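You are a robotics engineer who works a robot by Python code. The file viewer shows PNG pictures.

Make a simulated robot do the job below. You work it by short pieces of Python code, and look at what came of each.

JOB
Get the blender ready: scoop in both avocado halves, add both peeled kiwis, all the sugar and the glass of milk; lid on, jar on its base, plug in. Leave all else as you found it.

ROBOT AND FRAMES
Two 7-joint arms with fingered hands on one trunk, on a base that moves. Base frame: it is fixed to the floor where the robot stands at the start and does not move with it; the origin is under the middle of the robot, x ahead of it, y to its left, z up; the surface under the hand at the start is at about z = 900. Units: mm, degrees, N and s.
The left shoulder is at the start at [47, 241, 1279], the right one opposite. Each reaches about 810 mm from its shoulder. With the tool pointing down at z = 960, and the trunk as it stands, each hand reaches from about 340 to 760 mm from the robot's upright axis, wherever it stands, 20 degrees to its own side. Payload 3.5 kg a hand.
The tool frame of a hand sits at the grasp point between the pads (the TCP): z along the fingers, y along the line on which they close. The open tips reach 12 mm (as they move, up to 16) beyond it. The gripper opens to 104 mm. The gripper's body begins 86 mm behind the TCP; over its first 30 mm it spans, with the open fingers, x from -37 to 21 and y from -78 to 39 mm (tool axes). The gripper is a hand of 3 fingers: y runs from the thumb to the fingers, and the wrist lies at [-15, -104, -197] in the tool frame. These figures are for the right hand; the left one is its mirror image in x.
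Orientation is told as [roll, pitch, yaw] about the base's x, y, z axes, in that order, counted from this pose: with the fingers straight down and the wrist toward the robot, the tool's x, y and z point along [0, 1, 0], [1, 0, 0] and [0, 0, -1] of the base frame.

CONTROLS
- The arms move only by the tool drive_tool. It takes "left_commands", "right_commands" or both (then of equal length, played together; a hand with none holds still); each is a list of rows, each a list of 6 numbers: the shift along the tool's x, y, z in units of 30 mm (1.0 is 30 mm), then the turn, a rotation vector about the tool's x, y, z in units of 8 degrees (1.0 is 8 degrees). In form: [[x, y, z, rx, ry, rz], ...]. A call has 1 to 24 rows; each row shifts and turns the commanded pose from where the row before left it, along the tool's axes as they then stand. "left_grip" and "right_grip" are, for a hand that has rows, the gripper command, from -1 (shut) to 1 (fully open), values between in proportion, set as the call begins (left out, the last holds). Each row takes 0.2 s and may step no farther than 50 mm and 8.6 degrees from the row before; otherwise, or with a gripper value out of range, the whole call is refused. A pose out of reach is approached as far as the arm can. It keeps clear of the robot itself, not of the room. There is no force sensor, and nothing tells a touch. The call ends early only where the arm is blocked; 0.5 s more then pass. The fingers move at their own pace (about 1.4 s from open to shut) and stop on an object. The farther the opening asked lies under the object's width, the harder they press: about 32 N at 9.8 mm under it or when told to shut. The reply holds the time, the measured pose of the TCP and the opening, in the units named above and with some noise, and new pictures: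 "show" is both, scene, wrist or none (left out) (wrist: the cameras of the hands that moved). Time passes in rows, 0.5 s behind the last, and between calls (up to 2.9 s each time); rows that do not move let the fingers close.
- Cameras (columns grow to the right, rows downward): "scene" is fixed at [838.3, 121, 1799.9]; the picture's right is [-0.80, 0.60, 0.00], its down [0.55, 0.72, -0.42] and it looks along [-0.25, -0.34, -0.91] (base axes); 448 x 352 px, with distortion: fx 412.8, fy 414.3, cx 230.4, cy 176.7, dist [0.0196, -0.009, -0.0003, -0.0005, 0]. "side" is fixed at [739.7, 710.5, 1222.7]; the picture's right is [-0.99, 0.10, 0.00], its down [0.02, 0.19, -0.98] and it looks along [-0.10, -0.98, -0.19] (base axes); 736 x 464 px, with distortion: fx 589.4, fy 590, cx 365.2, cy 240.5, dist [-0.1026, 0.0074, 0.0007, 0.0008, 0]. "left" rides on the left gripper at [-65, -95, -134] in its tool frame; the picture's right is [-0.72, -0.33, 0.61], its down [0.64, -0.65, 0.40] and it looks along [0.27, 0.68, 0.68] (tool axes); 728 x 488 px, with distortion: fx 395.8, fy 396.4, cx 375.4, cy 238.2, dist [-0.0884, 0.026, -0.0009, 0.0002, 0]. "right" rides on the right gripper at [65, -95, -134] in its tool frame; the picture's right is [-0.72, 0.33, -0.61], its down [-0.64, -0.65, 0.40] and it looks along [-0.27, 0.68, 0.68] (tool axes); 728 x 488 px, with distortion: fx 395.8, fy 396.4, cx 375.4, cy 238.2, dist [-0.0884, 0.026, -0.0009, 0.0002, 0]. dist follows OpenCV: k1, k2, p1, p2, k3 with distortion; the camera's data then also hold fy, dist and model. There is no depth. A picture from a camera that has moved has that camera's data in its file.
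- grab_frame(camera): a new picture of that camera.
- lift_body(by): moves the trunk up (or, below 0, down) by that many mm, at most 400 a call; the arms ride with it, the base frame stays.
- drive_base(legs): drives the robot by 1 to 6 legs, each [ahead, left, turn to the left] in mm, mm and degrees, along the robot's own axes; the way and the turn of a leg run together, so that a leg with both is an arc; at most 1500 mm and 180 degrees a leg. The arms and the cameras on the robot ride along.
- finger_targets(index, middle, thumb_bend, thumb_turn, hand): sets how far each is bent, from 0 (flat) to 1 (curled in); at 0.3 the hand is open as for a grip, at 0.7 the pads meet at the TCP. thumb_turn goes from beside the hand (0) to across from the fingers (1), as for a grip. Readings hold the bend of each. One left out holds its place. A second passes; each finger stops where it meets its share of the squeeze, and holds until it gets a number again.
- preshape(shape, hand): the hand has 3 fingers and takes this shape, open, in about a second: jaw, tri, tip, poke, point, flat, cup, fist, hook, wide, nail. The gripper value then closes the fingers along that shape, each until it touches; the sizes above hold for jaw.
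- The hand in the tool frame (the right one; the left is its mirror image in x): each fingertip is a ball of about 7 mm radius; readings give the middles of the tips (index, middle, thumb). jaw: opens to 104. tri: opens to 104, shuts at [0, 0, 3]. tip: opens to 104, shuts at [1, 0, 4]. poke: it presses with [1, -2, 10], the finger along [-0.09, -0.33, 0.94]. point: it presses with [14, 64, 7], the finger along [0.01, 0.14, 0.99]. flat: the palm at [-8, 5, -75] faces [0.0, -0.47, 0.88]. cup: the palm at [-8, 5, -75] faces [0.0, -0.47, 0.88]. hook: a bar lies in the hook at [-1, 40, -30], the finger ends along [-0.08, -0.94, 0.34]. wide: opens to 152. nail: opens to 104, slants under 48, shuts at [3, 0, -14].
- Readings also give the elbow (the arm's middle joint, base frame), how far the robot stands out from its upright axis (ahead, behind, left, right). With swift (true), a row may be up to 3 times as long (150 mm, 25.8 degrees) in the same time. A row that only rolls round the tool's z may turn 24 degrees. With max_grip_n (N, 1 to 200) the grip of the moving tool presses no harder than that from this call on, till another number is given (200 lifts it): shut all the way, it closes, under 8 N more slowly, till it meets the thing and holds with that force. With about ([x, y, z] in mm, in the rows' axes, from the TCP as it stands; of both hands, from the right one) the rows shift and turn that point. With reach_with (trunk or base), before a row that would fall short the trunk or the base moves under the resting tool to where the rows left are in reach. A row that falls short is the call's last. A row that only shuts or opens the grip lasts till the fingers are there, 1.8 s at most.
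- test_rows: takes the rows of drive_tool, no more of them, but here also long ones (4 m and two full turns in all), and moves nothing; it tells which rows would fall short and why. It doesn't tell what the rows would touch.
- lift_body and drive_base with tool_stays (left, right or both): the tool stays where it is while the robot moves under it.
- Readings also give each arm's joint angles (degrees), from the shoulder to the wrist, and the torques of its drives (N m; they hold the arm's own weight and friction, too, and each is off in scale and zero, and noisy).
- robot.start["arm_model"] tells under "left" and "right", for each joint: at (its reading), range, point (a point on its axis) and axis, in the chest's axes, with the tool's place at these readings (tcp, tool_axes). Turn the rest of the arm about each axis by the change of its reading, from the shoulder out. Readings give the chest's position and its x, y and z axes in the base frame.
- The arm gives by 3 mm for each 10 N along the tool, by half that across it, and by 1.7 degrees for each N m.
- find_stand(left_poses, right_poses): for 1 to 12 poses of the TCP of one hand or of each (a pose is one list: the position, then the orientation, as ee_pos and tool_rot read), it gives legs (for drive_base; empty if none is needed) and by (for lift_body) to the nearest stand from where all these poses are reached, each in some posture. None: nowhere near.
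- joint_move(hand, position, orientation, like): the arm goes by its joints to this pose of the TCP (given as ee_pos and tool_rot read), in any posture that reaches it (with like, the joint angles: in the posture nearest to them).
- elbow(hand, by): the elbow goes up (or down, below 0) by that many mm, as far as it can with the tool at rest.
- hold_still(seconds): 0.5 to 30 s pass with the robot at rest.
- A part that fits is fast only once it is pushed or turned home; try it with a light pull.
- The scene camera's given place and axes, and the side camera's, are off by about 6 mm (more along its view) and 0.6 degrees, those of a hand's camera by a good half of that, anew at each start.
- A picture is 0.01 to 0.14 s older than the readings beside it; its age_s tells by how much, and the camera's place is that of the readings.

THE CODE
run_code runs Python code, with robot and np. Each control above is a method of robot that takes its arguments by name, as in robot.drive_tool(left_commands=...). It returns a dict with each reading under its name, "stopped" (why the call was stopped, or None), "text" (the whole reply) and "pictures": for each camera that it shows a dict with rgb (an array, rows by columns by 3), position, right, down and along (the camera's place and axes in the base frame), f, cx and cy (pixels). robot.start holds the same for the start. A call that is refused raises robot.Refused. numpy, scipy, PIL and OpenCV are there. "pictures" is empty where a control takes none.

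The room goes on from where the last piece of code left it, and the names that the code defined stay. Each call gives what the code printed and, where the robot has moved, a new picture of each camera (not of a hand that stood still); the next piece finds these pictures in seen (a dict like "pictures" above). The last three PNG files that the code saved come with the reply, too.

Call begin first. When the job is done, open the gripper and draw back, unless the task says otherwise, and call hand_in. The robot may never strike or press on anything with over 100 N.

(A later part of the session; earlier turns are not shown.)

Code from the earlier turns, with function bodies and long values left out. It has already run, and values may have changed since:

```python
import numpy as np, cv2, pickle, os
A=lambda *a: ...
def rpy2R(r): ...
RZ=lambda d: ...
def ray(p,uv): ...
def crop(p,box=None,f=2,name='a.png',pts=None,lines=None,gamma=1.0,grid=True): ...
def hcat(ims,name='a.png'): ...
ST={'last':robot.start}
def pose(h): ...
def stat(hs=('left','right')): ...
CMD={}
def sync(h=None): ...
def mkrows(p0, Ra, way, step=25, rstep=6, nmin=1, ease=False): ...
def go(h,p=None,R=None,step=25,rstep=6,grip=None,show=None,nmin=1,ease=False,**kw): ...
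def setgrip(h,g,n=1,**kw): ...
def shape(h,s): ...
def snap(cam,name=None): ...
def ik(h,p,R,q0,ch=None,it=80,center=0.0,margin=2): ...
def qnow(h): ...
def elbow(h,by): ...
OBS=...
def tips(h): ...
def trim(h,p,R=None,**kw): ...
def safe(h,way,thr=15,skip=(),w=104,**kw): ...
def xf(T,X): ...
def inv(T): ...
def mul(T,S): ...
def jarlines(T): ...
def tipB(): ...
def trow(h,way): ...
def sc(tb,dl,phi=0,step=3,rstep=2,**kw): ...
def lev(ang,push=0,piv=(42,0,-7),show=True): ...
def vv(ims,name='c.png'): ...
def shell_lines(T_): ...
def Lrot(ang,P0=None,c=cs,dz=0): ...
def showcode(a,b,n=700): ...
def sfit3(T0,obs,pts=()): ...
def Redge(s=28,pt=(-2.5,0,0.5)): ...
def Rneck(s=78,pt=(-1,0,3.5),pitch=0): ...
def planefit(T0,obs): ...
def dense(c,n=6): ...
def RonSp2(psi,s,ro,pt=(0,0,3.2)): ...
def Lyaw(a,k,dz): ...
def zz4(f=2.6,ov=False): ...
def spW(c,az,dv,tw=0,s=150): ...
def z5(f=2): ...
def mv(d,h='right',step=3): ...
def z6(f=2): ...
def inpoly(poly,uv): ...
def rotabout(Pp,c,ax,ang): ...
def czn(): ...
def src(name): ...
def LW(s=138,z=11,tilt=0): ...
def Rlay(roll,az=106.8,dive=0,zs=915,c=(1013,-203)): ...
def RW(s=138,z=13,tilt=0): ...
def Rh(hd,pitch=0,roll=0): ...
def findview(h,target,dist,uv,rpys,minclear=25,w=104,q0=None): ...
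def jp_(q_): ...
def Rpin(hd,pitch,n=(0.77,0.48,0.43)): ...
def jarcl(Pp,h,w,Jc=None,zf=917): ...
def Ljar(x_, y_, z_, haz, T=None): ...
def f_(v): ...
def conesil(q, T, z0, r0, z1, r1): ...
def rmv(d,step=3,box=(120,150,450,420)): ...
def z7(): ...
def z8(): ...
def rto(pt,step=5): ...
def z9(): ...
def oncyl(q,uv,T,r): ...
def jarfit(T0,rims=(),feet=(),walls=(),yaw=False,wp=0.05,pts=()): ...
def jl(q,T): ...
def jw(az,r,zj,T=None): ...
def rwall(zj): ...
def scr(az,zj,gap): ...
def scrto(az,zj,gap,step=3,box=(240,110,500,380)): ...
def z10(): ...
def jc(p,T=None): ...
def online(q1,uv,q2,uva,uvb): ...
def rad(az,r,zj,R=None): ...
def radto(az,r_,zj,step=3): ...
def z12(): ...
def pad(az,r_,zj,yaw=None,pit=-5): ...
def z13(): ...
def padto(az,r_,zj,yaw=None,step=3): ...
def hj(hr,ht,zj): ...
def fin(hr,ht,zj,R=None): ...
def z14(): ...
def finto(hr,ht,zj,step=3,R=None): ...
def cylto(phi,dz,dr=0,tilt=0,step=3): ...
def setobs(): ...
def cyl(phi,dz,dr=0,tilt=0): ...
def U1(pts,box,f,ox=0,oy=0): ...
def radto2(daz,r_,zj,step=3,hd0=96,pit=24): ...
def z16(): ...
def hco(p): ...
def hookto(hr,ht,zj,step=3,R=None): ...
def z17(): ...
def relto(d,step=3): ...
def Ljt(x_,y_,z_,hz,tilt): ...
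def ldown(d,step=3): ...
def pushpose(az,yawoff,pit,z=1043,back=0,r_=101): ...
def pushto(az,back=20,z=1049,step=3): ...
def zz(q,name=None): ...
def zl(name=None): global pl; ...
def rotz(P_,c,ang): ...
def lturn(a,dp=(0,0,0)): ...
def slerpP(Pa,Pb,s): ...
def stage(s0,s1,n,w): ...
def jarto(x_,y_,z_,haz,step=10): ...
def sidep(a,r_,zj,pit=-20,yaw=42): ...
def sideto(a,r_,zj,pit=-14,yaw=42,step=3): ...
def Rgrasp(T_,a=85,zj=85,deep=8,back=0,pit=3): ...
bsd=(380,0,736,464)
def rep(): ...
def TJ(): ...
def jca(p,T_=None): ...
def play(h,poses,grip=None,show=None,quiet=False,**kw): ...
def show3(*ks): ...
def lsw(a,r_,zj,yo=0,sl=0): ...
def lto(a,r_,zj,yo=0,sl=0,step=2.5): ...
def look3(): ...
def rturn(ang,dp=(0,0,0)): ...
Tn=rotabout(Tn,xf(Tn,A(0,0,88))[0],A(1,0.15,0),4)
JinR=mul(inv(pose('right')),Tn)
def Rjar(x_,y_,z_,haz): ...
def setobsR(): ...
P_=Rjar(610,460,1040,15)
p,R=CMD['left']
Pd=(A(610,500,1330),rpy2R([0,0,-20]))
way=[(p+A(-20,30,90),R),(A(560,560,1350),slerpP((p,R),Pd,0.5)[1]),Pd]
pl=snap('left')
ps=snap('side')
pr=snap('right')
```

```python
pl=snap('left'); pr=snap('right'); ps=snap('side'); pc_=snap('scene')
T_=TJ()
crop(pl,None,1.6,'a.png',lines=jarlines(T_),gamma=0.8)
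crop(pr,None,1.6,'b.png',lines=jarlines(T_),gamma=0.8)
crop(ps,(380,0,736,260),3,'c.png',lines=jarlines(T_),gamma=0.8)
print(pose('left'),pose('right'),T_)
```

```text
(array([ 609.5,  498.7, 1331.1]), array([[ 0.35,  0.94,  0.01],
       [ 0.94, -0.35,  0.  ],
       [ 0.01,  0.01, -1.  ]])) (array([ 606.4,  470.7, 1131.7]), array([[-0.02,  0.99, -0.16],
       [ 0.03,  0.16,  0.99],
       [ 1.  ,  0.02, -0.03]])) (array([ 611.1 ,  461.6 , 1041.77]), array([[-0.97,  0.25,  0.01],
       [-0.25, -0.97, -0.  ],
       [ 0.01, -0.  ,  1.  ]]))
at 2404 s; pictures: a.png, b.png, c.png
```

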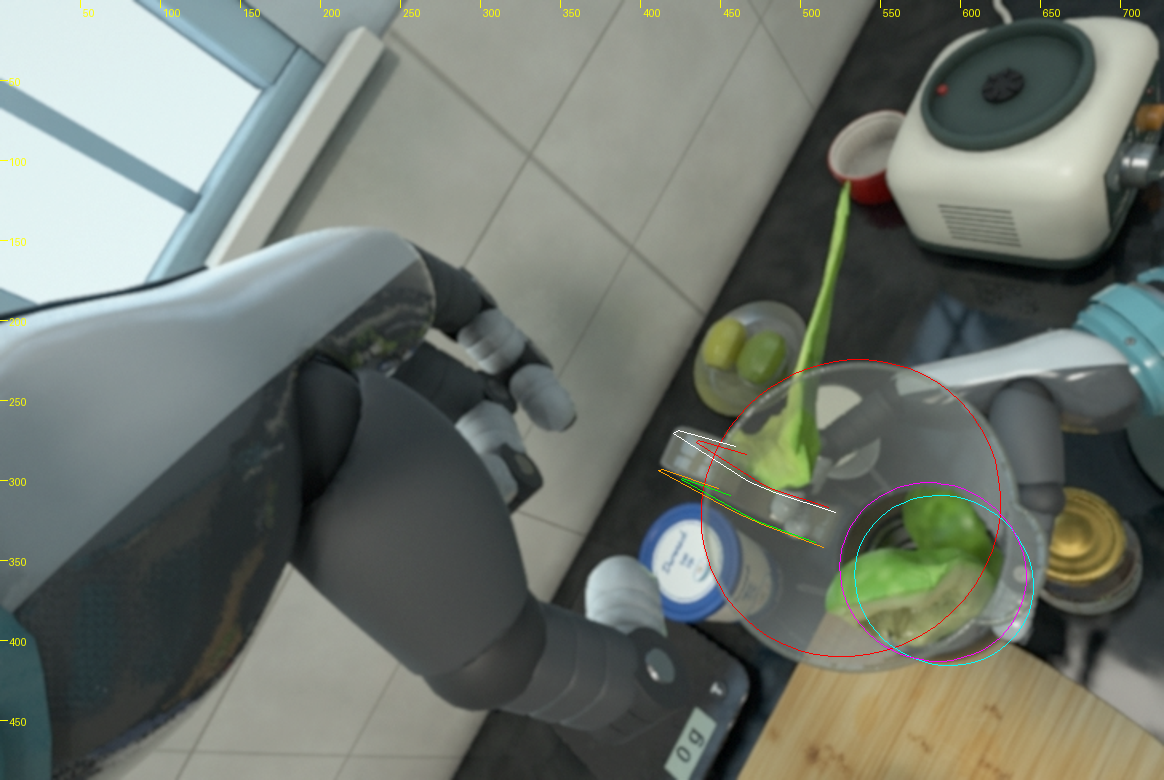

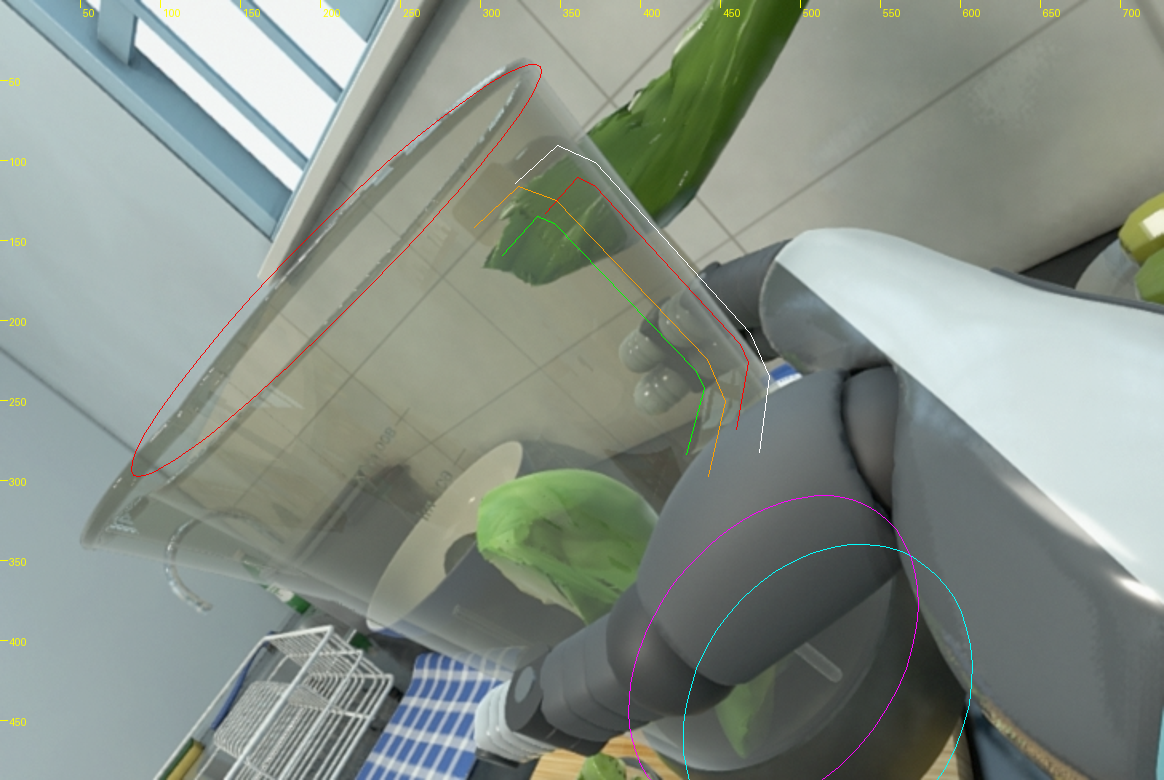

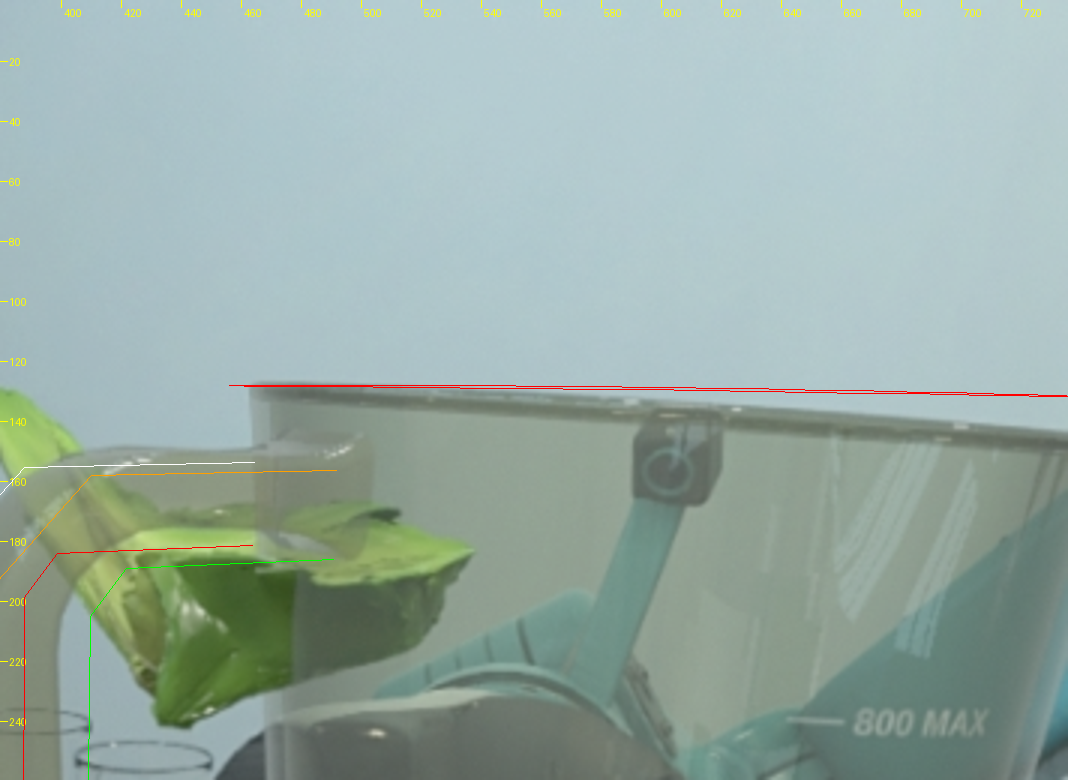

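```python
crop(pl,(400,100,680,440),3.2,'a.png',gamma=0.7)
crop(pr,(30,20,400,360),3.2,'b.png',gamma=1.0)
crop(ps,(360,100,736,420),3.2,'c.png',gamma=0.9)
```

```text
at 2404 s; pictures: a.png, b.png, c.png
```

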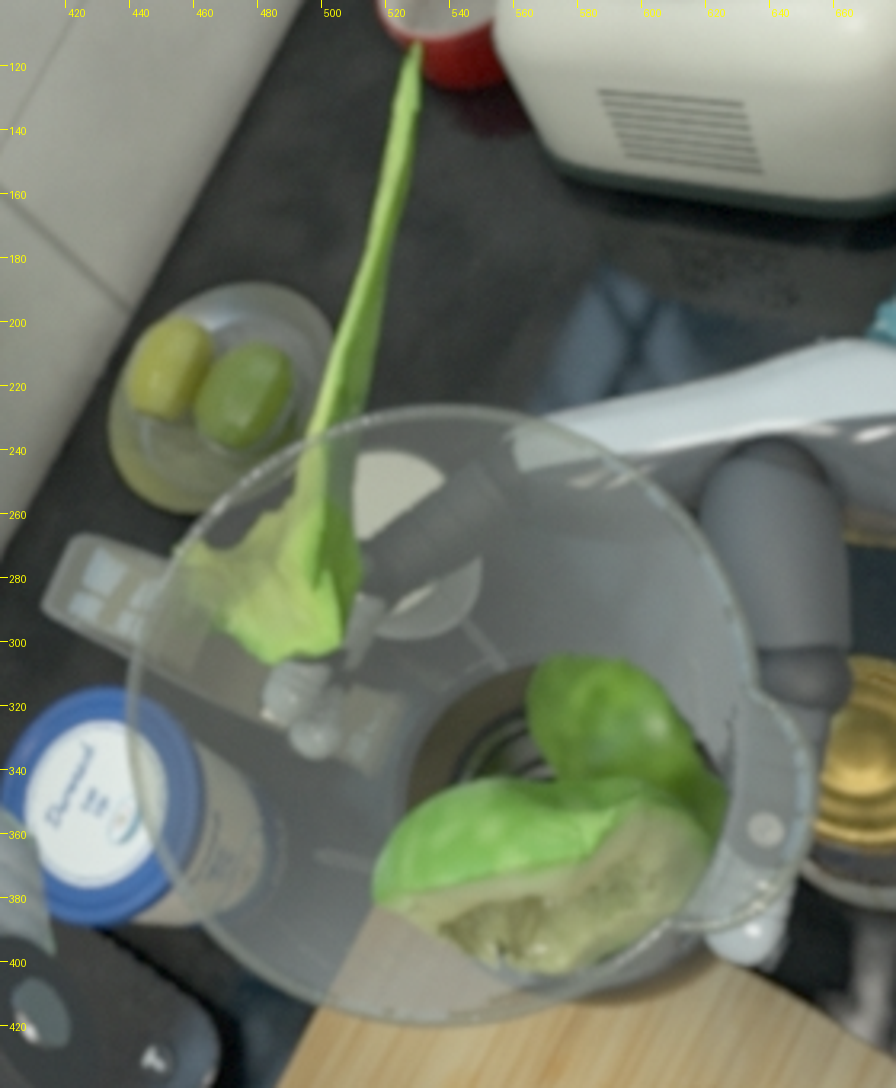

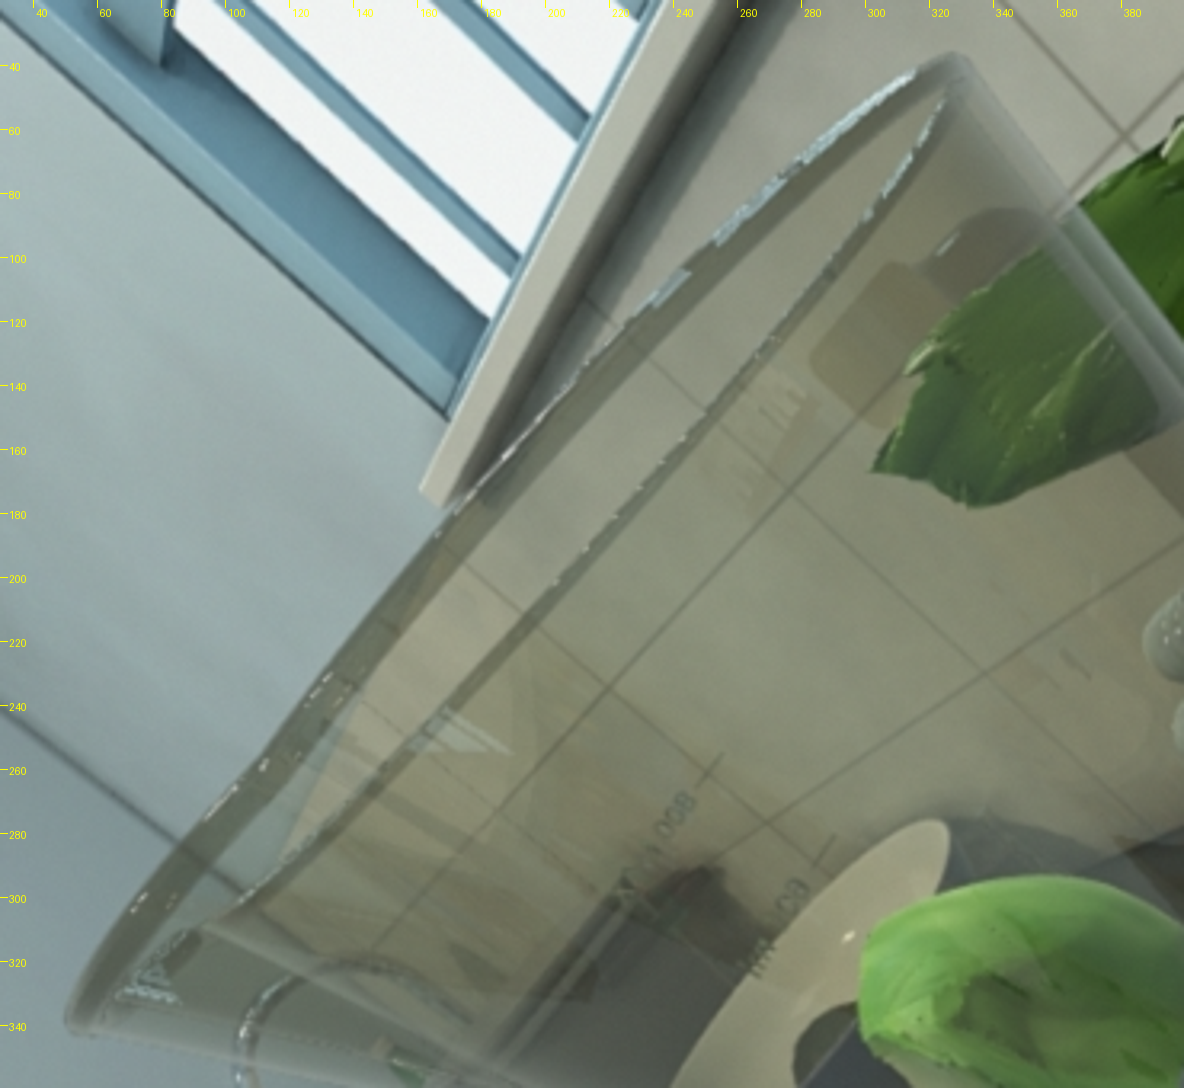

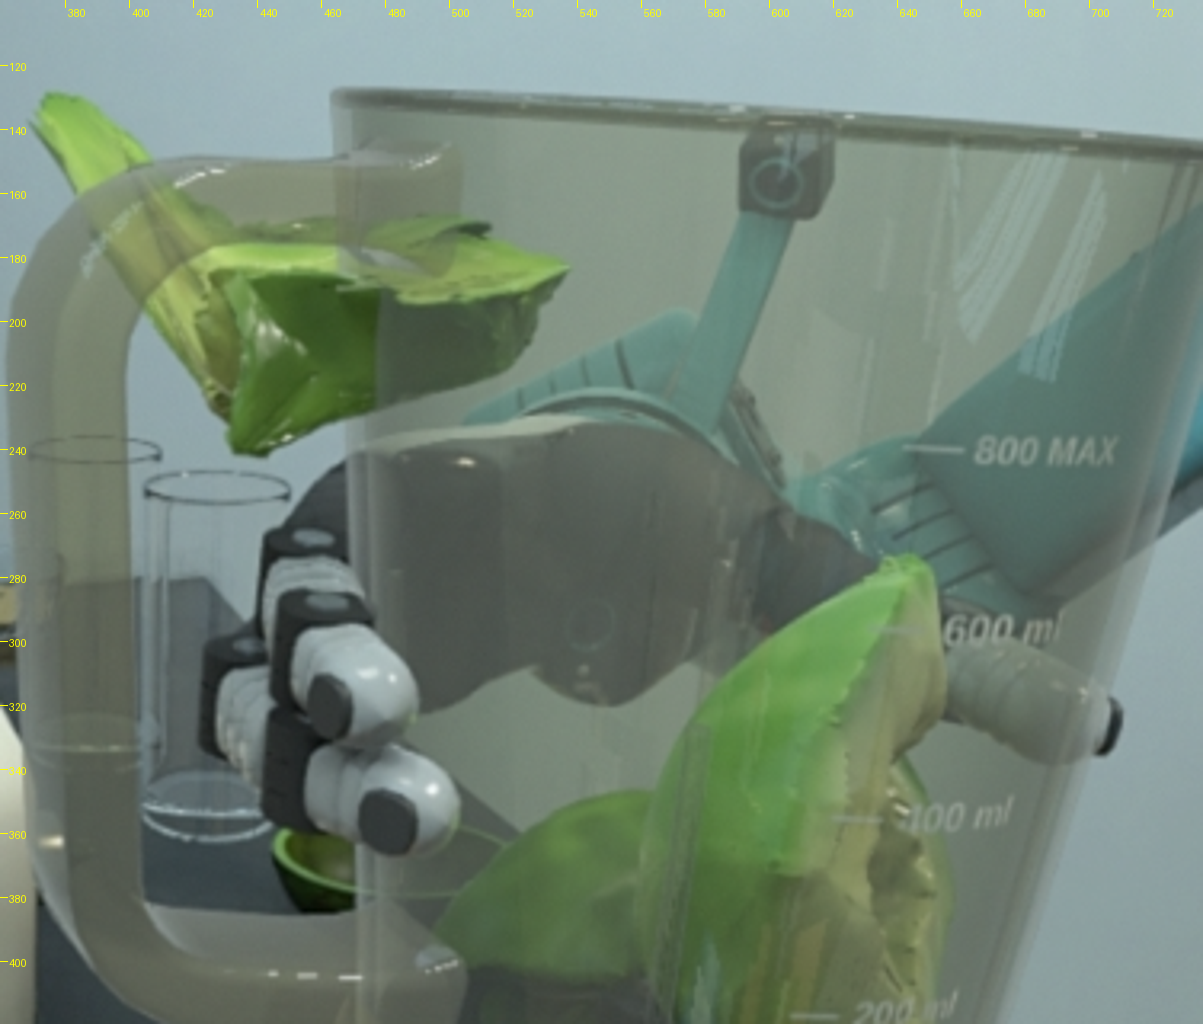

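```python
ra=U1([(440,405),(340,420),(250,470),(185,545),(140,630),(127,720),(140,820),(180,900),(260,975),(350,1012),(450,1022),(550,1005),(520,413),(600,442),(660,490),(720,580),(752,660)],(400,100,680,440),3.2)
rb=U1([(950,52),(900,72),(800,150),(600,352),(500,455),(400,580),(870,212),(765,345),(685,435),(560,575),(400,745),(290,855)],(30,20,400,360),3.2)
rc=U1([(335,92),(500,92),(735,104),(900,116),(1090,131),(1200,141)],(360,100,736,420),3.2)
wb=U1([(975,70),(1060,180),(1170,335)],(30,20,400,360),3.2)
wc=U1([(333,120),(345,400),(355,950),(1110,690),(1000,1000)],(360,100,736,420),3.2)
Tn=jarfit(TJ(),rims=[(pl,ra),(pr,rb),(ps,rc)],walls=[(pr,wb),(ps,wc)])
print(Tn)
hcat([crop(pl,(400,100,680,440),2.4,None,lines=jarlines(Tn),gamma=0.7),crop(pr,(30,20,500,360),2.4,None,lines=jarlines(Tn))],'a.png')
crop(ps,(360,100,736,460),3,'c.png',lines=jarlines(Tn),gamma=0.9)
```

```text
[-0.8 -0.1  0.3  0.2 -3.3] rms 2.72
(array([ 616.85,  461.97, 1042.22]), array([[-0.97,  0.25, -0.05],
       [-0.25, -0.97, -0.  ],
       [-0.05,  0.01,  1.  ]]))
at 2404 s; pictures: a.png, c.png
```

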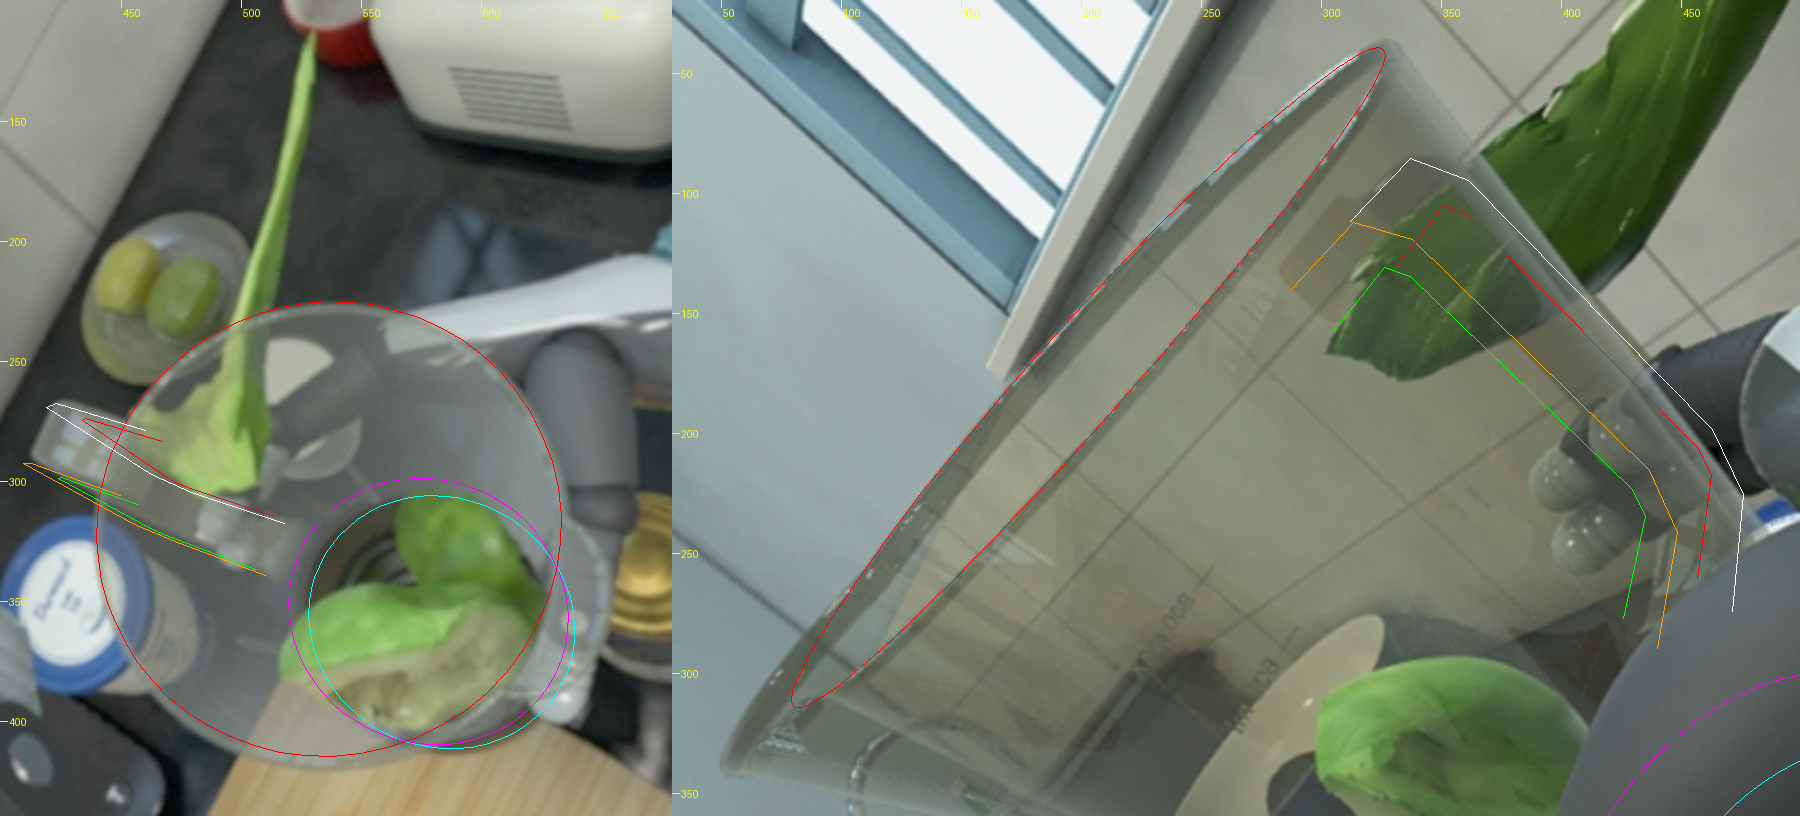

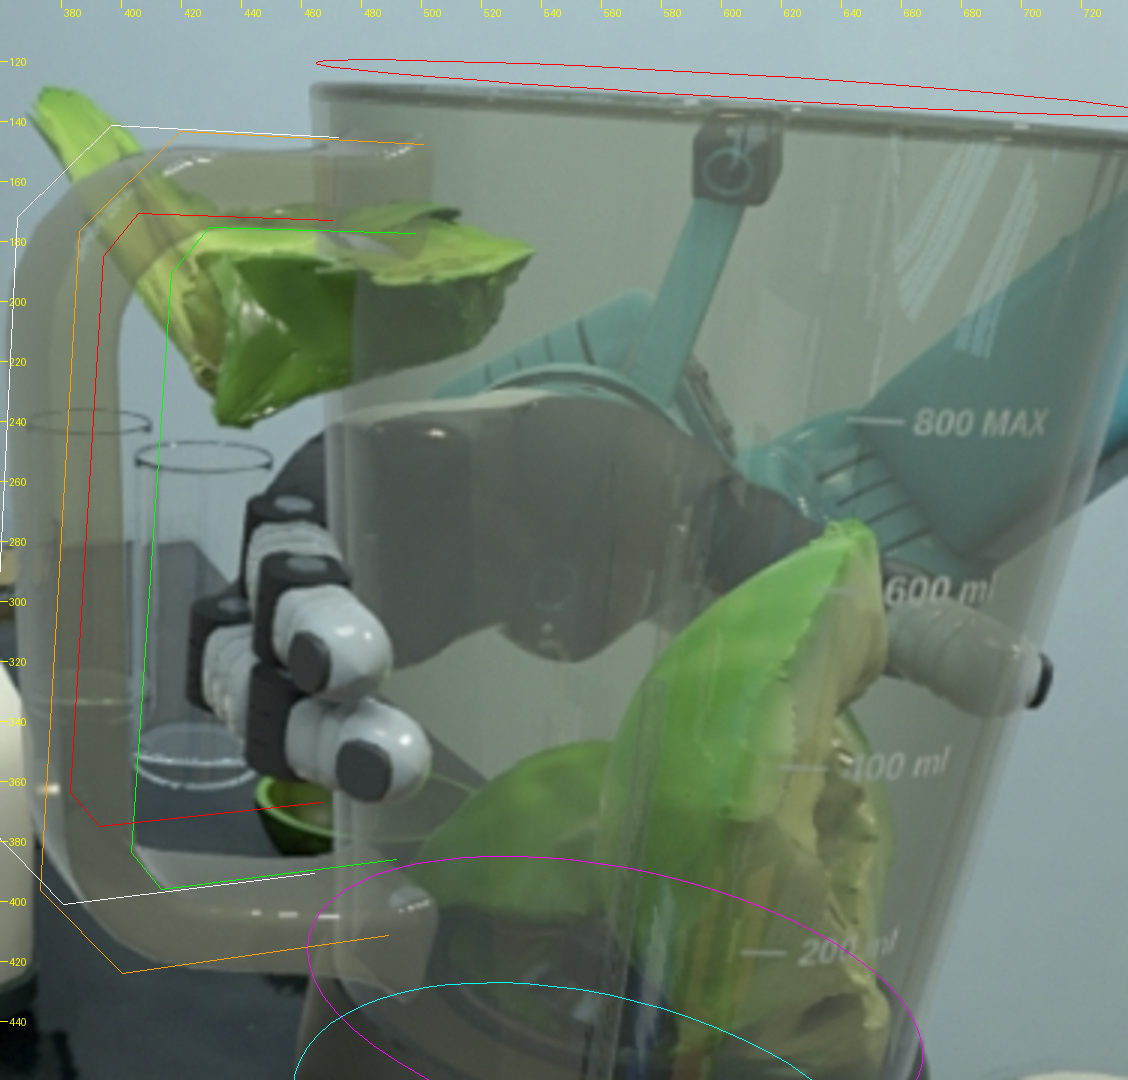

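```python
src('Rjar'); src('jw'); src('rwall'); src('setobsR'); src('shape'); src('tips'); src('ft')
JinR=mul(inv(pose('right')),(Tn[0]+A(0,0,-1),Tn[1]))
T_=TJ()
def onzj(p,uv,zj,T_):
    o=A(p['position']); d=ray(p,uv); d=d[1] if isinstance(d,tuple) else d
    d=np.ravel(d); n=T_[1][:,2]; t=(zj-(o-T_[0])@n)/(d@n); return o+t*d
ol=U1([(182,545),(215,600),(268,662),(335,655),(358,580),(352,470),(345,400),(300,470),(285,515),(240,545),(415,45),(380,300),(335,350)],(400,100,680,440),3.2)
for uv in ol: print(np.round(uv),[jca(onzj(pl,uv,z,T_)) for z in (130,148)])
```

```text
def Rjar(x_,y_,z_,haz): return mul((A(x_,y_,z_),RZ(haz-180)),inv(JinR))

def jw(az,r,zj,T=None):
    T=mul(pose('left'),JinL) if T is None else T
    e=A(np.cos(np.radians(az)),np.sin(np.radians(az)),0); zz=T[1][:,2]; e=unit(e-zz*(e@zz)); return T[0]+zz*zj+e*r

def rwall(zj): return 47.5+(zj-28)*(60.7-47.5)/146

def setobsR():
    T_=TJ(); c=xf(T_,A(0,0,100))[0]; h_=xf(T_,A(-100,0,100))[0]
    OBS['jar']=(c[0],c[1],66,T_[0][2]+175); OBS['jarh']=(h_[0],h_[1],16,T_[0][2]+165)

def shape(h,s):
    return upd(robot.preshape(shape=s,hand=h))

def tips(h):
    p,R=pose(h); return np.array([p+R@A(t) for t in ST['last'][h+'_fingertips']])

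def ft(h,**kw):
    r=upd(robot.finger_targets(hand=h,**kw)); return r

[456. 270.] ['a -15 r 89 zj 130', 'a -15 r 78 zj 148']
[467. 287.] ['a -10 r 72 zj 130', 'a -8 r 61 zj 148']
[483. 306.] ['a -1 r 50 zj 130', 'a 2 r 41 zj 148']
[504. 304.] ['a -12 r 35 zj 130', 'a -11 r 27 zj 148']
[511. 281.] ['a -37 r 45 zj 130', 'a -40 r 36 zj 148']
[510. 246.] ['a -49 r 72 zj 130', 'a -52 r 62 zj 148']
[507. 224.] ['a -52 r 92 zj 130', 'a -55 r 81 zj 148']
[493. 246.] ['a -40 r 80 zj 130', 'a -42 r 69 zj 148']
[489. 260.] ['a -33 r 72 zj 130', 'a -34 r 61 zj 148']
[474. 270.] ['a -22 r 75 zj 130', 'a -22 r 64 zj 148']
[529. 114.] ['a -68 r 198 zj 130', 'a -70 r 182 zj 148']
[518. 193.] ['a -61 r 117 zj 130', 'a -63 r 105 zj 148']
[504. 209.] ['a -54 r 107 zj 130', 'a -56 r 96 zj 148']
at 2404 s; pictures: none, as the robot has not moved
```

```python
haz=np.degrees(np.arctan2(-T_[1][1,0],-T_[1][0,0])); print(haz)
pj,Rj=Rjar(611,462,1042,haz)
pm,Rm=pose('right'); pc,Rc=CMD['right']
go('right',pc+(pj-pm),Rj@Rm.T@Rc,step=4,rstep=1.5)
shape('left','jaw'); setgrip('left',60/52-1,2,max_grip_n=30)
T_=TJ(); print(T_)
aP=-32
def Lp(a,zj,r=None):
    T_=TJ(); r=rwall(zj-4)-1.5 if r is None else r
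    return jw(haz+a,r,zj,T_),rpy2R(A(0,0,haz+a))
p_,R_=Lp(aP,200,56)
print(p_, trow('left',[(p_,R_),Lp(aP,121)]))
go('left',p_,R_,step=15)
trim('left',p_,R_)
print([jca(t) for t in tips('left')],ST['last']['left_fingertips'])
pl=snap('left'); pr=snap('right'); ps=snap('side')
hcat([crop(pl,(250,60,650,460),2.2,None,gamma=0.75,lines=jarlines(TJ())[:1]),crop(ps,(340,0,736,400),2.2,None,gamma=0.9,lines=jarlines(TJ())[:1])],'a.png')
crop(pr,(100,0,560,300),3,'b.png')
```

```text
14.60540172242446
right at [ 606.   471.4 1132.6] [88.   1.5  9.1] w 101.8 err [2.66 1.89 1.56] [-0.27  0.05 -0.42]
left at [ 609.5  498.7 1331.1] [  0.4  -0.3 -20.6] w 59.4 err [-0.5 -1.3  1.1] [ 0.27 -0.42 -0.6 ]
(array([ 612.78,  461.52, 1041.75]), array([[-0.97,  0.25, -0.01],
       [-0.25, -0.97,  0.01],
       [-0.01,  0.01,  1.  ]]))
[ 664.64  446.   1242.27] left hand would fall short: row 1, 2 (row 1: joint 2 at its end (1 is at the shoulder); short by 47.0 mm and 1.0 degrees; another posture of the arm reaches the last pose; with reach_with the robot looks for a place from which the rows are in reach)
left fingertips at the last pose, as now bent (base frame): [[695.0, 428.0, 1161.0], [700.0, 444.0, 1161.0], [626.0, 457.0, 1162.0]]
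!! stopped/short None ['left hand out of reach, approached as far as the arm can: row 5 (row 5: joint 2 at its end (1 is at the shoulder); short by 6.0 mm and 0.0 degrees)'] [-26.24  21.4   39.13] [-0.19 -0.57 -1.61]
!! stopped/short None ['left hand out of reach, approached as far as the arm can: row 1 (row 1: joint 2 at its end (1 is at the shoulder); short by 9.0 mm and 0.0 degrees)'] [-23.54  19.    31.83] [-0.28 -0.54 -1.61]
['a -29 r 65 zj 228', 'a -14 r 68 zj 227', 'a 96 r 16 zj 230'] [[-6.3, 37.2, 3.9], [10.9, 36.9, 4.8], [0.2, -37.7, 2.5]]
at 2409 s; pictures: scene, left, side, a.png, b.png
```

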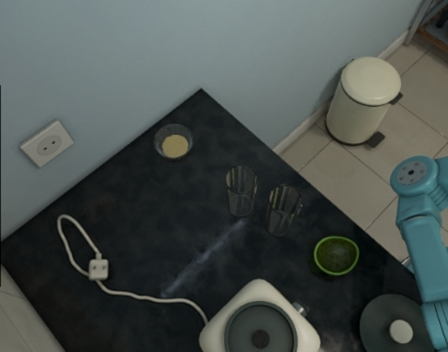

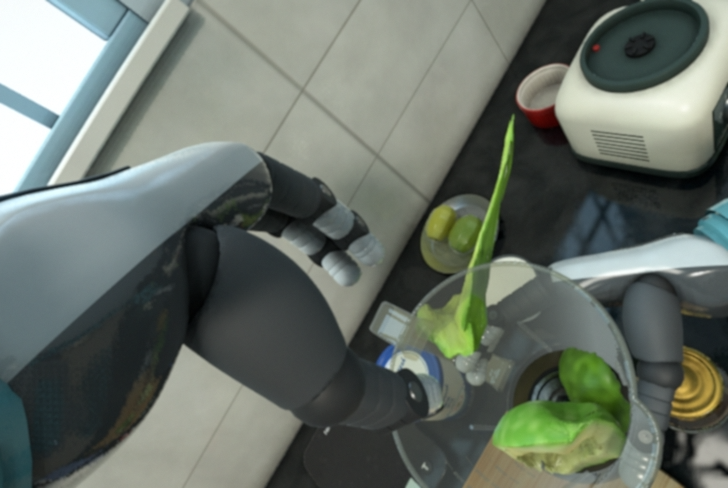

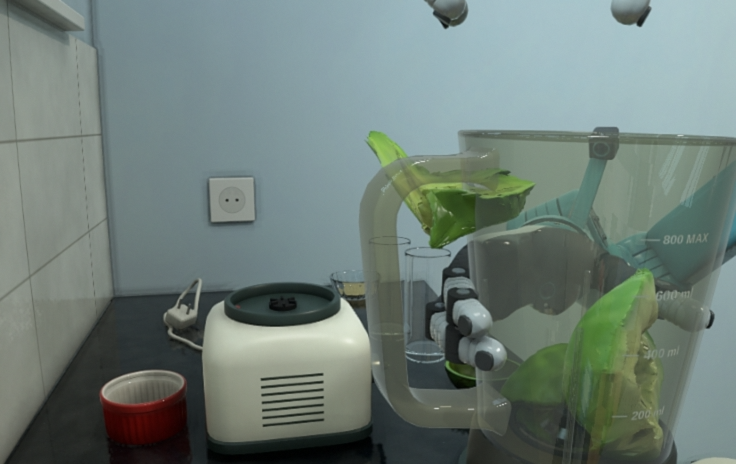

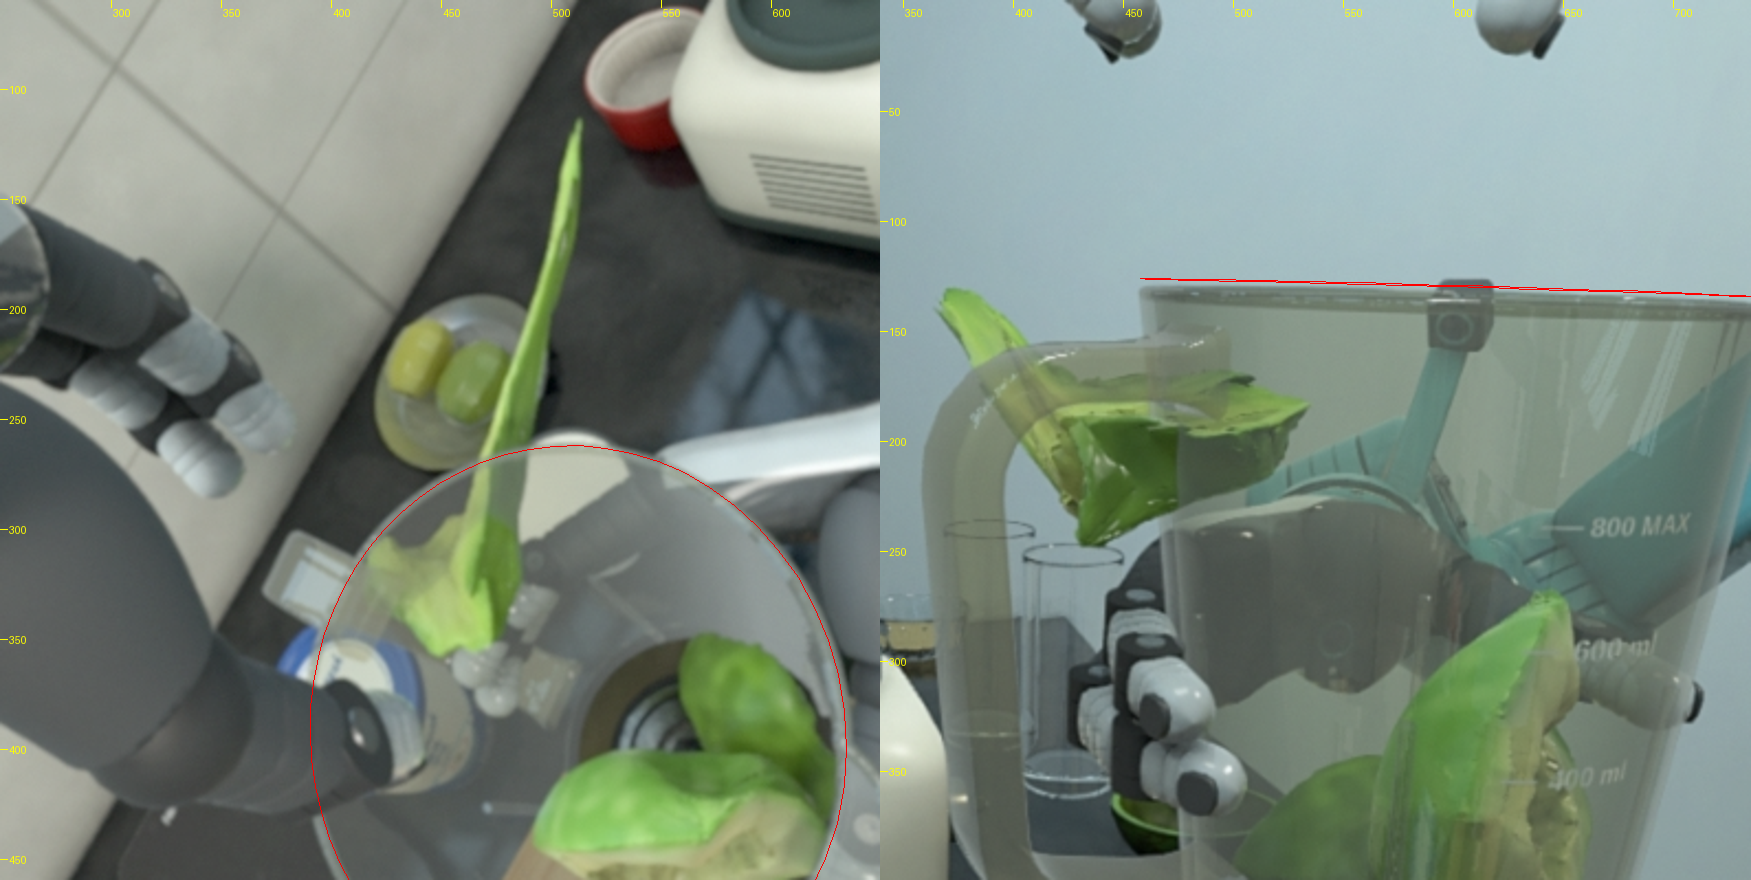

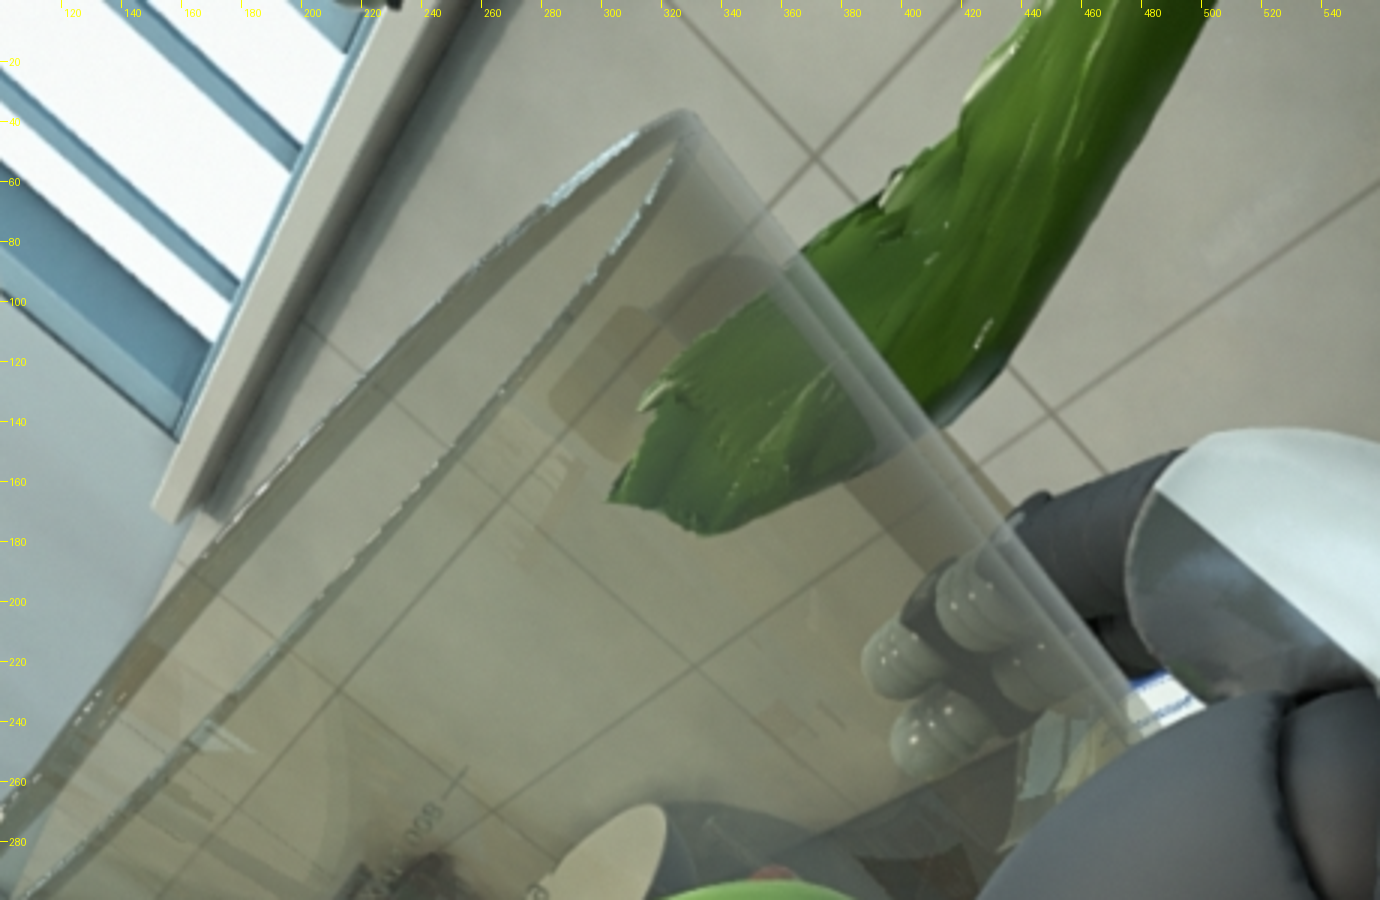

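```python
print(np.round(qnow('left')),ST['last']['left_elbow'] if 'left_elbow' in ST['last'] else [k for k in ST['last']])
elbow('left',-80); sync('left')
print(np.round(qnow('left')),ST['last'].get('left_elbow'))
print(trow('left',[Lp(aP,200,56),Lp(aP,121)]))
```

```text
[122. -23. -88.  26. 100. -71.  13.] [308.5, 628.2, 1373.5]
[121. -24. -83.  25.  95. -73.  13.] [312.0, 629.0, 1370.2]
left hand would fall short: row 1, 2 (row 1: joint 2 at its end (1 is at the shoulder); short by 40.0 mm and 2.0 degrees; no clear posture reaches the last pose from here; it does with the base 100.0 mm ahead and 0.0 to the left; it does with the tool turned by [7.0, -13.0, 0.0] degrees about the base axes; with reach_with the robot looks for a place from which the rows are in reach)
left fingertips at the last pose, as now bent (base frame): [[697.0, 431.0, 1158.0], [702.0, 447.0, 1158.0], [627.0, 459.0, 1159.0]]
at 2410 s; pictures: scene, side
```

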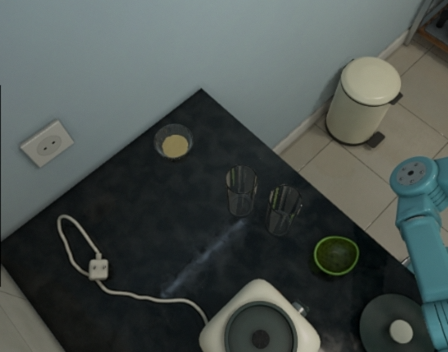

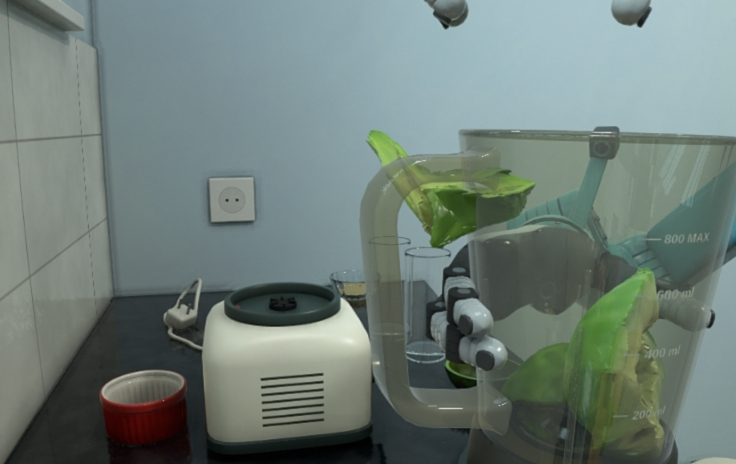

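```python
src('chk'); src('hh')
def Lpj(Tj,a,zj,r=None):
    r=rwall(zj-4)-1.5 if r is None else r
    hz=np.degrees(np.arctan2(-Tj[1][1,0],-Tj[1][0,0]))
    return jw(hz+a,r,zj,Tj),rpy2R(A(0,0,hz+a))
qL0=A(100,10,-80,70,60,-75,40)
for dx,dy,dz,dh in [(0,0,0,0),(-40,40,0,0),(-60,60,0,0),(-60,30,0,0),(-80,60,0,0),(-40,80,0,0),(-60,60,0,10),(-90,30,0,0),(-90,80,0,0)]:
    Tj=(A(611+dx,462+dy,1042+dz),RZ(haz+dh-180))
    pj,Rj=mul(Tj,inv(JinR))
    qr,er=ik('right',pj,Rj,qnow('right'),None,it=80)
    o=[]
    for zj in (120,200,240):
        ql,el=ik('left',*Lpj(Tj,aP,zj,56),qL0,None,it=120); o.append((round(el,1),np.round(ql).astype(int).tolist()))
    print(dx,dy,dz,dh,'R',round(er,1),np.round(qr),trow('right',[(pj,Rj)])[:60].replace('\n',' '),'\n   L',o)
```

```text
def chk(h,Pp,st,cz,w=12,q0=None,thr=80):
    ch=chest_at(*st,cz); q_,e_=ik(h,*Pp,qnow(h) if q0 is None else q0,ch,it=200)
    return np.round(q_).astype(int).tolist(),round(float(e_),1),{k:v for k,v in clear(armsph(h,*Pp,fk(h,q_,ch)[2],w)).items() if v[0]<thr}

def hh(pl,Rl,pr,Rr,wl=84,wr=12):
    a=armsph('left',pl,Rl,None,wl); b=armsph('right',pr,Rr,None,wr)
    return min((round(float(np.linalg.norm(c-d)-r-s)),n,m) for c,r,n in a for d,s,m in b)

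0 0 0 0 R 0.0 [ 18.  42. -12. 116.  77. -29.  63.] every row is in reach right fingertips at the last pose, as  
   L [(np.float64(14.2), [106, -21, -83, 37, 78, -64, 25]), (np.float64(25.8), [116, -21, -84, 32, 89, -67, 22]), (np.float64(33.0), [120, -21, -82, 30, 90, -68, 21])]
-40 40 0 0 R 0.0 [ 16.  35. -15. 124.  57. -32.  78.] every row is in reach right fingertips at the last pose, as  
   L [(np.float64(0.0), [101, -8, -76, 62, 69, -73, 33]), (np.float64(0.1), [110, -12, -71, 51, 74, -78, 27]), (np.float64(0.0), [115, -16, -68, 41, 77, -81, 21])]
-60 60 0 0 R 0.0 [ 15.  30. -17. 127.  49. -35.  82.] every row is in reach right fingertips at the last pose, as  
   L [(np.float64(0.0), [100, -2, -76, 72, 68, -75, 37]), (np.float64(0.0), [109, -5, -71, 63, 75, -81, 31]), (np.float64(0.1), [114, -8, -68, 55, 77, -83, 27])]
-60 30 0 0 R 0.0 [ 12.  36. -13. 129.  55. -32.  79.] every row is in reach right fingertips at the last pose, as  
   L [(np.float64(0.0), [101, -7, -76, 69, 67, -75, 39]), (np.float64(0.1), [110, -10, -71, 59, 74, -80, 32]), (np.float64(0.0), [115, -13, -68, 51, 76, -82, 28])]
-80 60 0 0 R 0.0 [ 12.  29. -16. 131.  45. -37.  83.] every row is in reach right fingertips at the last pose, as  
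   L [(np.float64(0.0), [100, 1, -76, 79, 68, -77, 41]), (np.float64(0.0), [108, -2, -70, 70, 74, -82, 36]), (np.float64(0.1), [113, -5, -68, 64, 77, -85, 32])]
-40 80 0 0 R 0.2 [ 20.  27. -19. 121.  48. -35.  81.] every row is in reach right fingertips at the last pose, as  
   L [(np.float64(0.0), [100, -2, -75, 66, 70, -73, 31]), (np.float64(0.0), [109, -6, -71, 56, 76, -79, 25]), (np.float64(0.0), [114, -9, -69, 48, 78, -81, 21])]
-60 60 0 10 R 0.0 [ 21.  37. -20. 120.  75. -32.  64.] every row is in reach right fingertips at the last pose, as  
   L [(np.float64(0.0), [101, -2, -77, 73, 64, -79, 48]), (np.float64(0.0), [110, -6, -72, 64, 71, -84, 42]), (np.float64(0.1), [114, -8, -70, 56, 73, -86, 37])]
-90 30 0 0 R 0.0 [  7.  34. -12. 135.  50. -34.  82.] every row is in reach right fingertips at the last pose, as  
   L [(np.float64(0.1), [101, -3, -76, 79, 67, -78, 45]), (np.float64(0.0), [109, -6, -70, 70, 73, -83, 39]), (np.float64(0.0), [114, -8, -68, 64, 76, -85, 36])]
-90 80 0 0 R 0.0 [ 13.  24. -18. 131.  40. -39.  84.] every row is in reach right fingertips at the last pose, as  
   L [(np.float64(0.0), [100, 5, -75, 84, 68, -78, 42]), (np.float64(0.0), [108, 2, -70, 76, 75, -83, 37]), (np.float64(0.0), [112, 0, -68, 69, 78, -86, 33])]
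at 2410 s; pictures: scene, side
```

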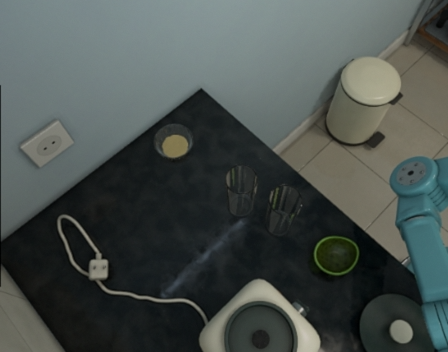

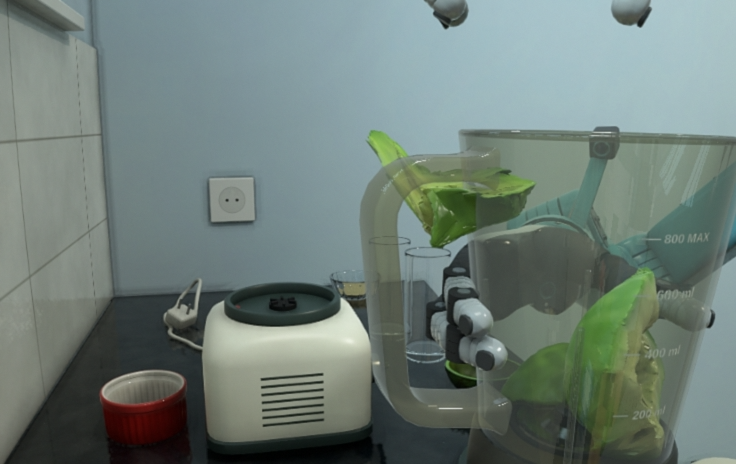

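```python
go('left',CMD['left'][0]+A(-15,15,15),None,step=10)
go('right',CMD['right'][0]+A(-56,38,0),None,step=8)
p_,R_=Lp(aP,200,56)
t_=trow('left',[(p_,R_),Lp(aP,121)]); print(t_)
assert 'every row' in t_
go('left',p_,R_,step=12)
trim('left',p_,R_)
print([jca(t) for t in tips('left')],ST['last']['left_fingertips'],np.round(qnow('left')))
pl=snap('left'); pr=snap('right'); ps=snap('side')
hcat([crop(pl,(250,60,650,460),2.2,None,gamma=0.75,lines=jarlines(TJ())[:1]),crop(ps,(436,0,736,400),2.2,None,gamma=0.9,lines=jarlines(TJ())[:1])],'a.png')
crop(pr,(100,0,560,300),3,'b.png')
```

```text
left at [ 625.8  480.8 1287.3] [  0.   -0.6 -19. ] w 59.5 err [-0.3  0.5 -1.6] [0. 0. 0.]
right at [ 550.2  507.3 1132.9] [87.9  1.4  9. ] w 101.8 err [ 2.86 -0.21  1.86] [-0.35 -0.07 -0.51]
every row is in reach
left fingertips at the last pose, as now bent (base frame): [[641.0, 467.0, 1158.0], [646.0, 483.0, 1158.0], [571.0, 495.0, 1159.0]]
left at [ 606.7  482.5 1241.4] [  0.2   0.  -17.3] w 59.5 err [-1.94  0.4  -1.27] [ 0.19 -0.06  0.09]
left at [ 610.5  482.5 1242.8] [  0.2   0.  -17.4] w 59.5 err [-0.07  0.81 -1.13] [ 0.38 -0.12  0.09]
['a -35 r 95 zj 196', 'a -25 r 95 zj 195', 'a -29 r 20 zj 198'] [[-6.3, 37.2, 3.9], [10.9, 36.9, 4.8], [0.2, -37.7, 2.5]] [118.  -8. -86.  57.  90. -71.  32.]
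at 2415 s; pictures: scene, right, left, side, a.png, b.png
```

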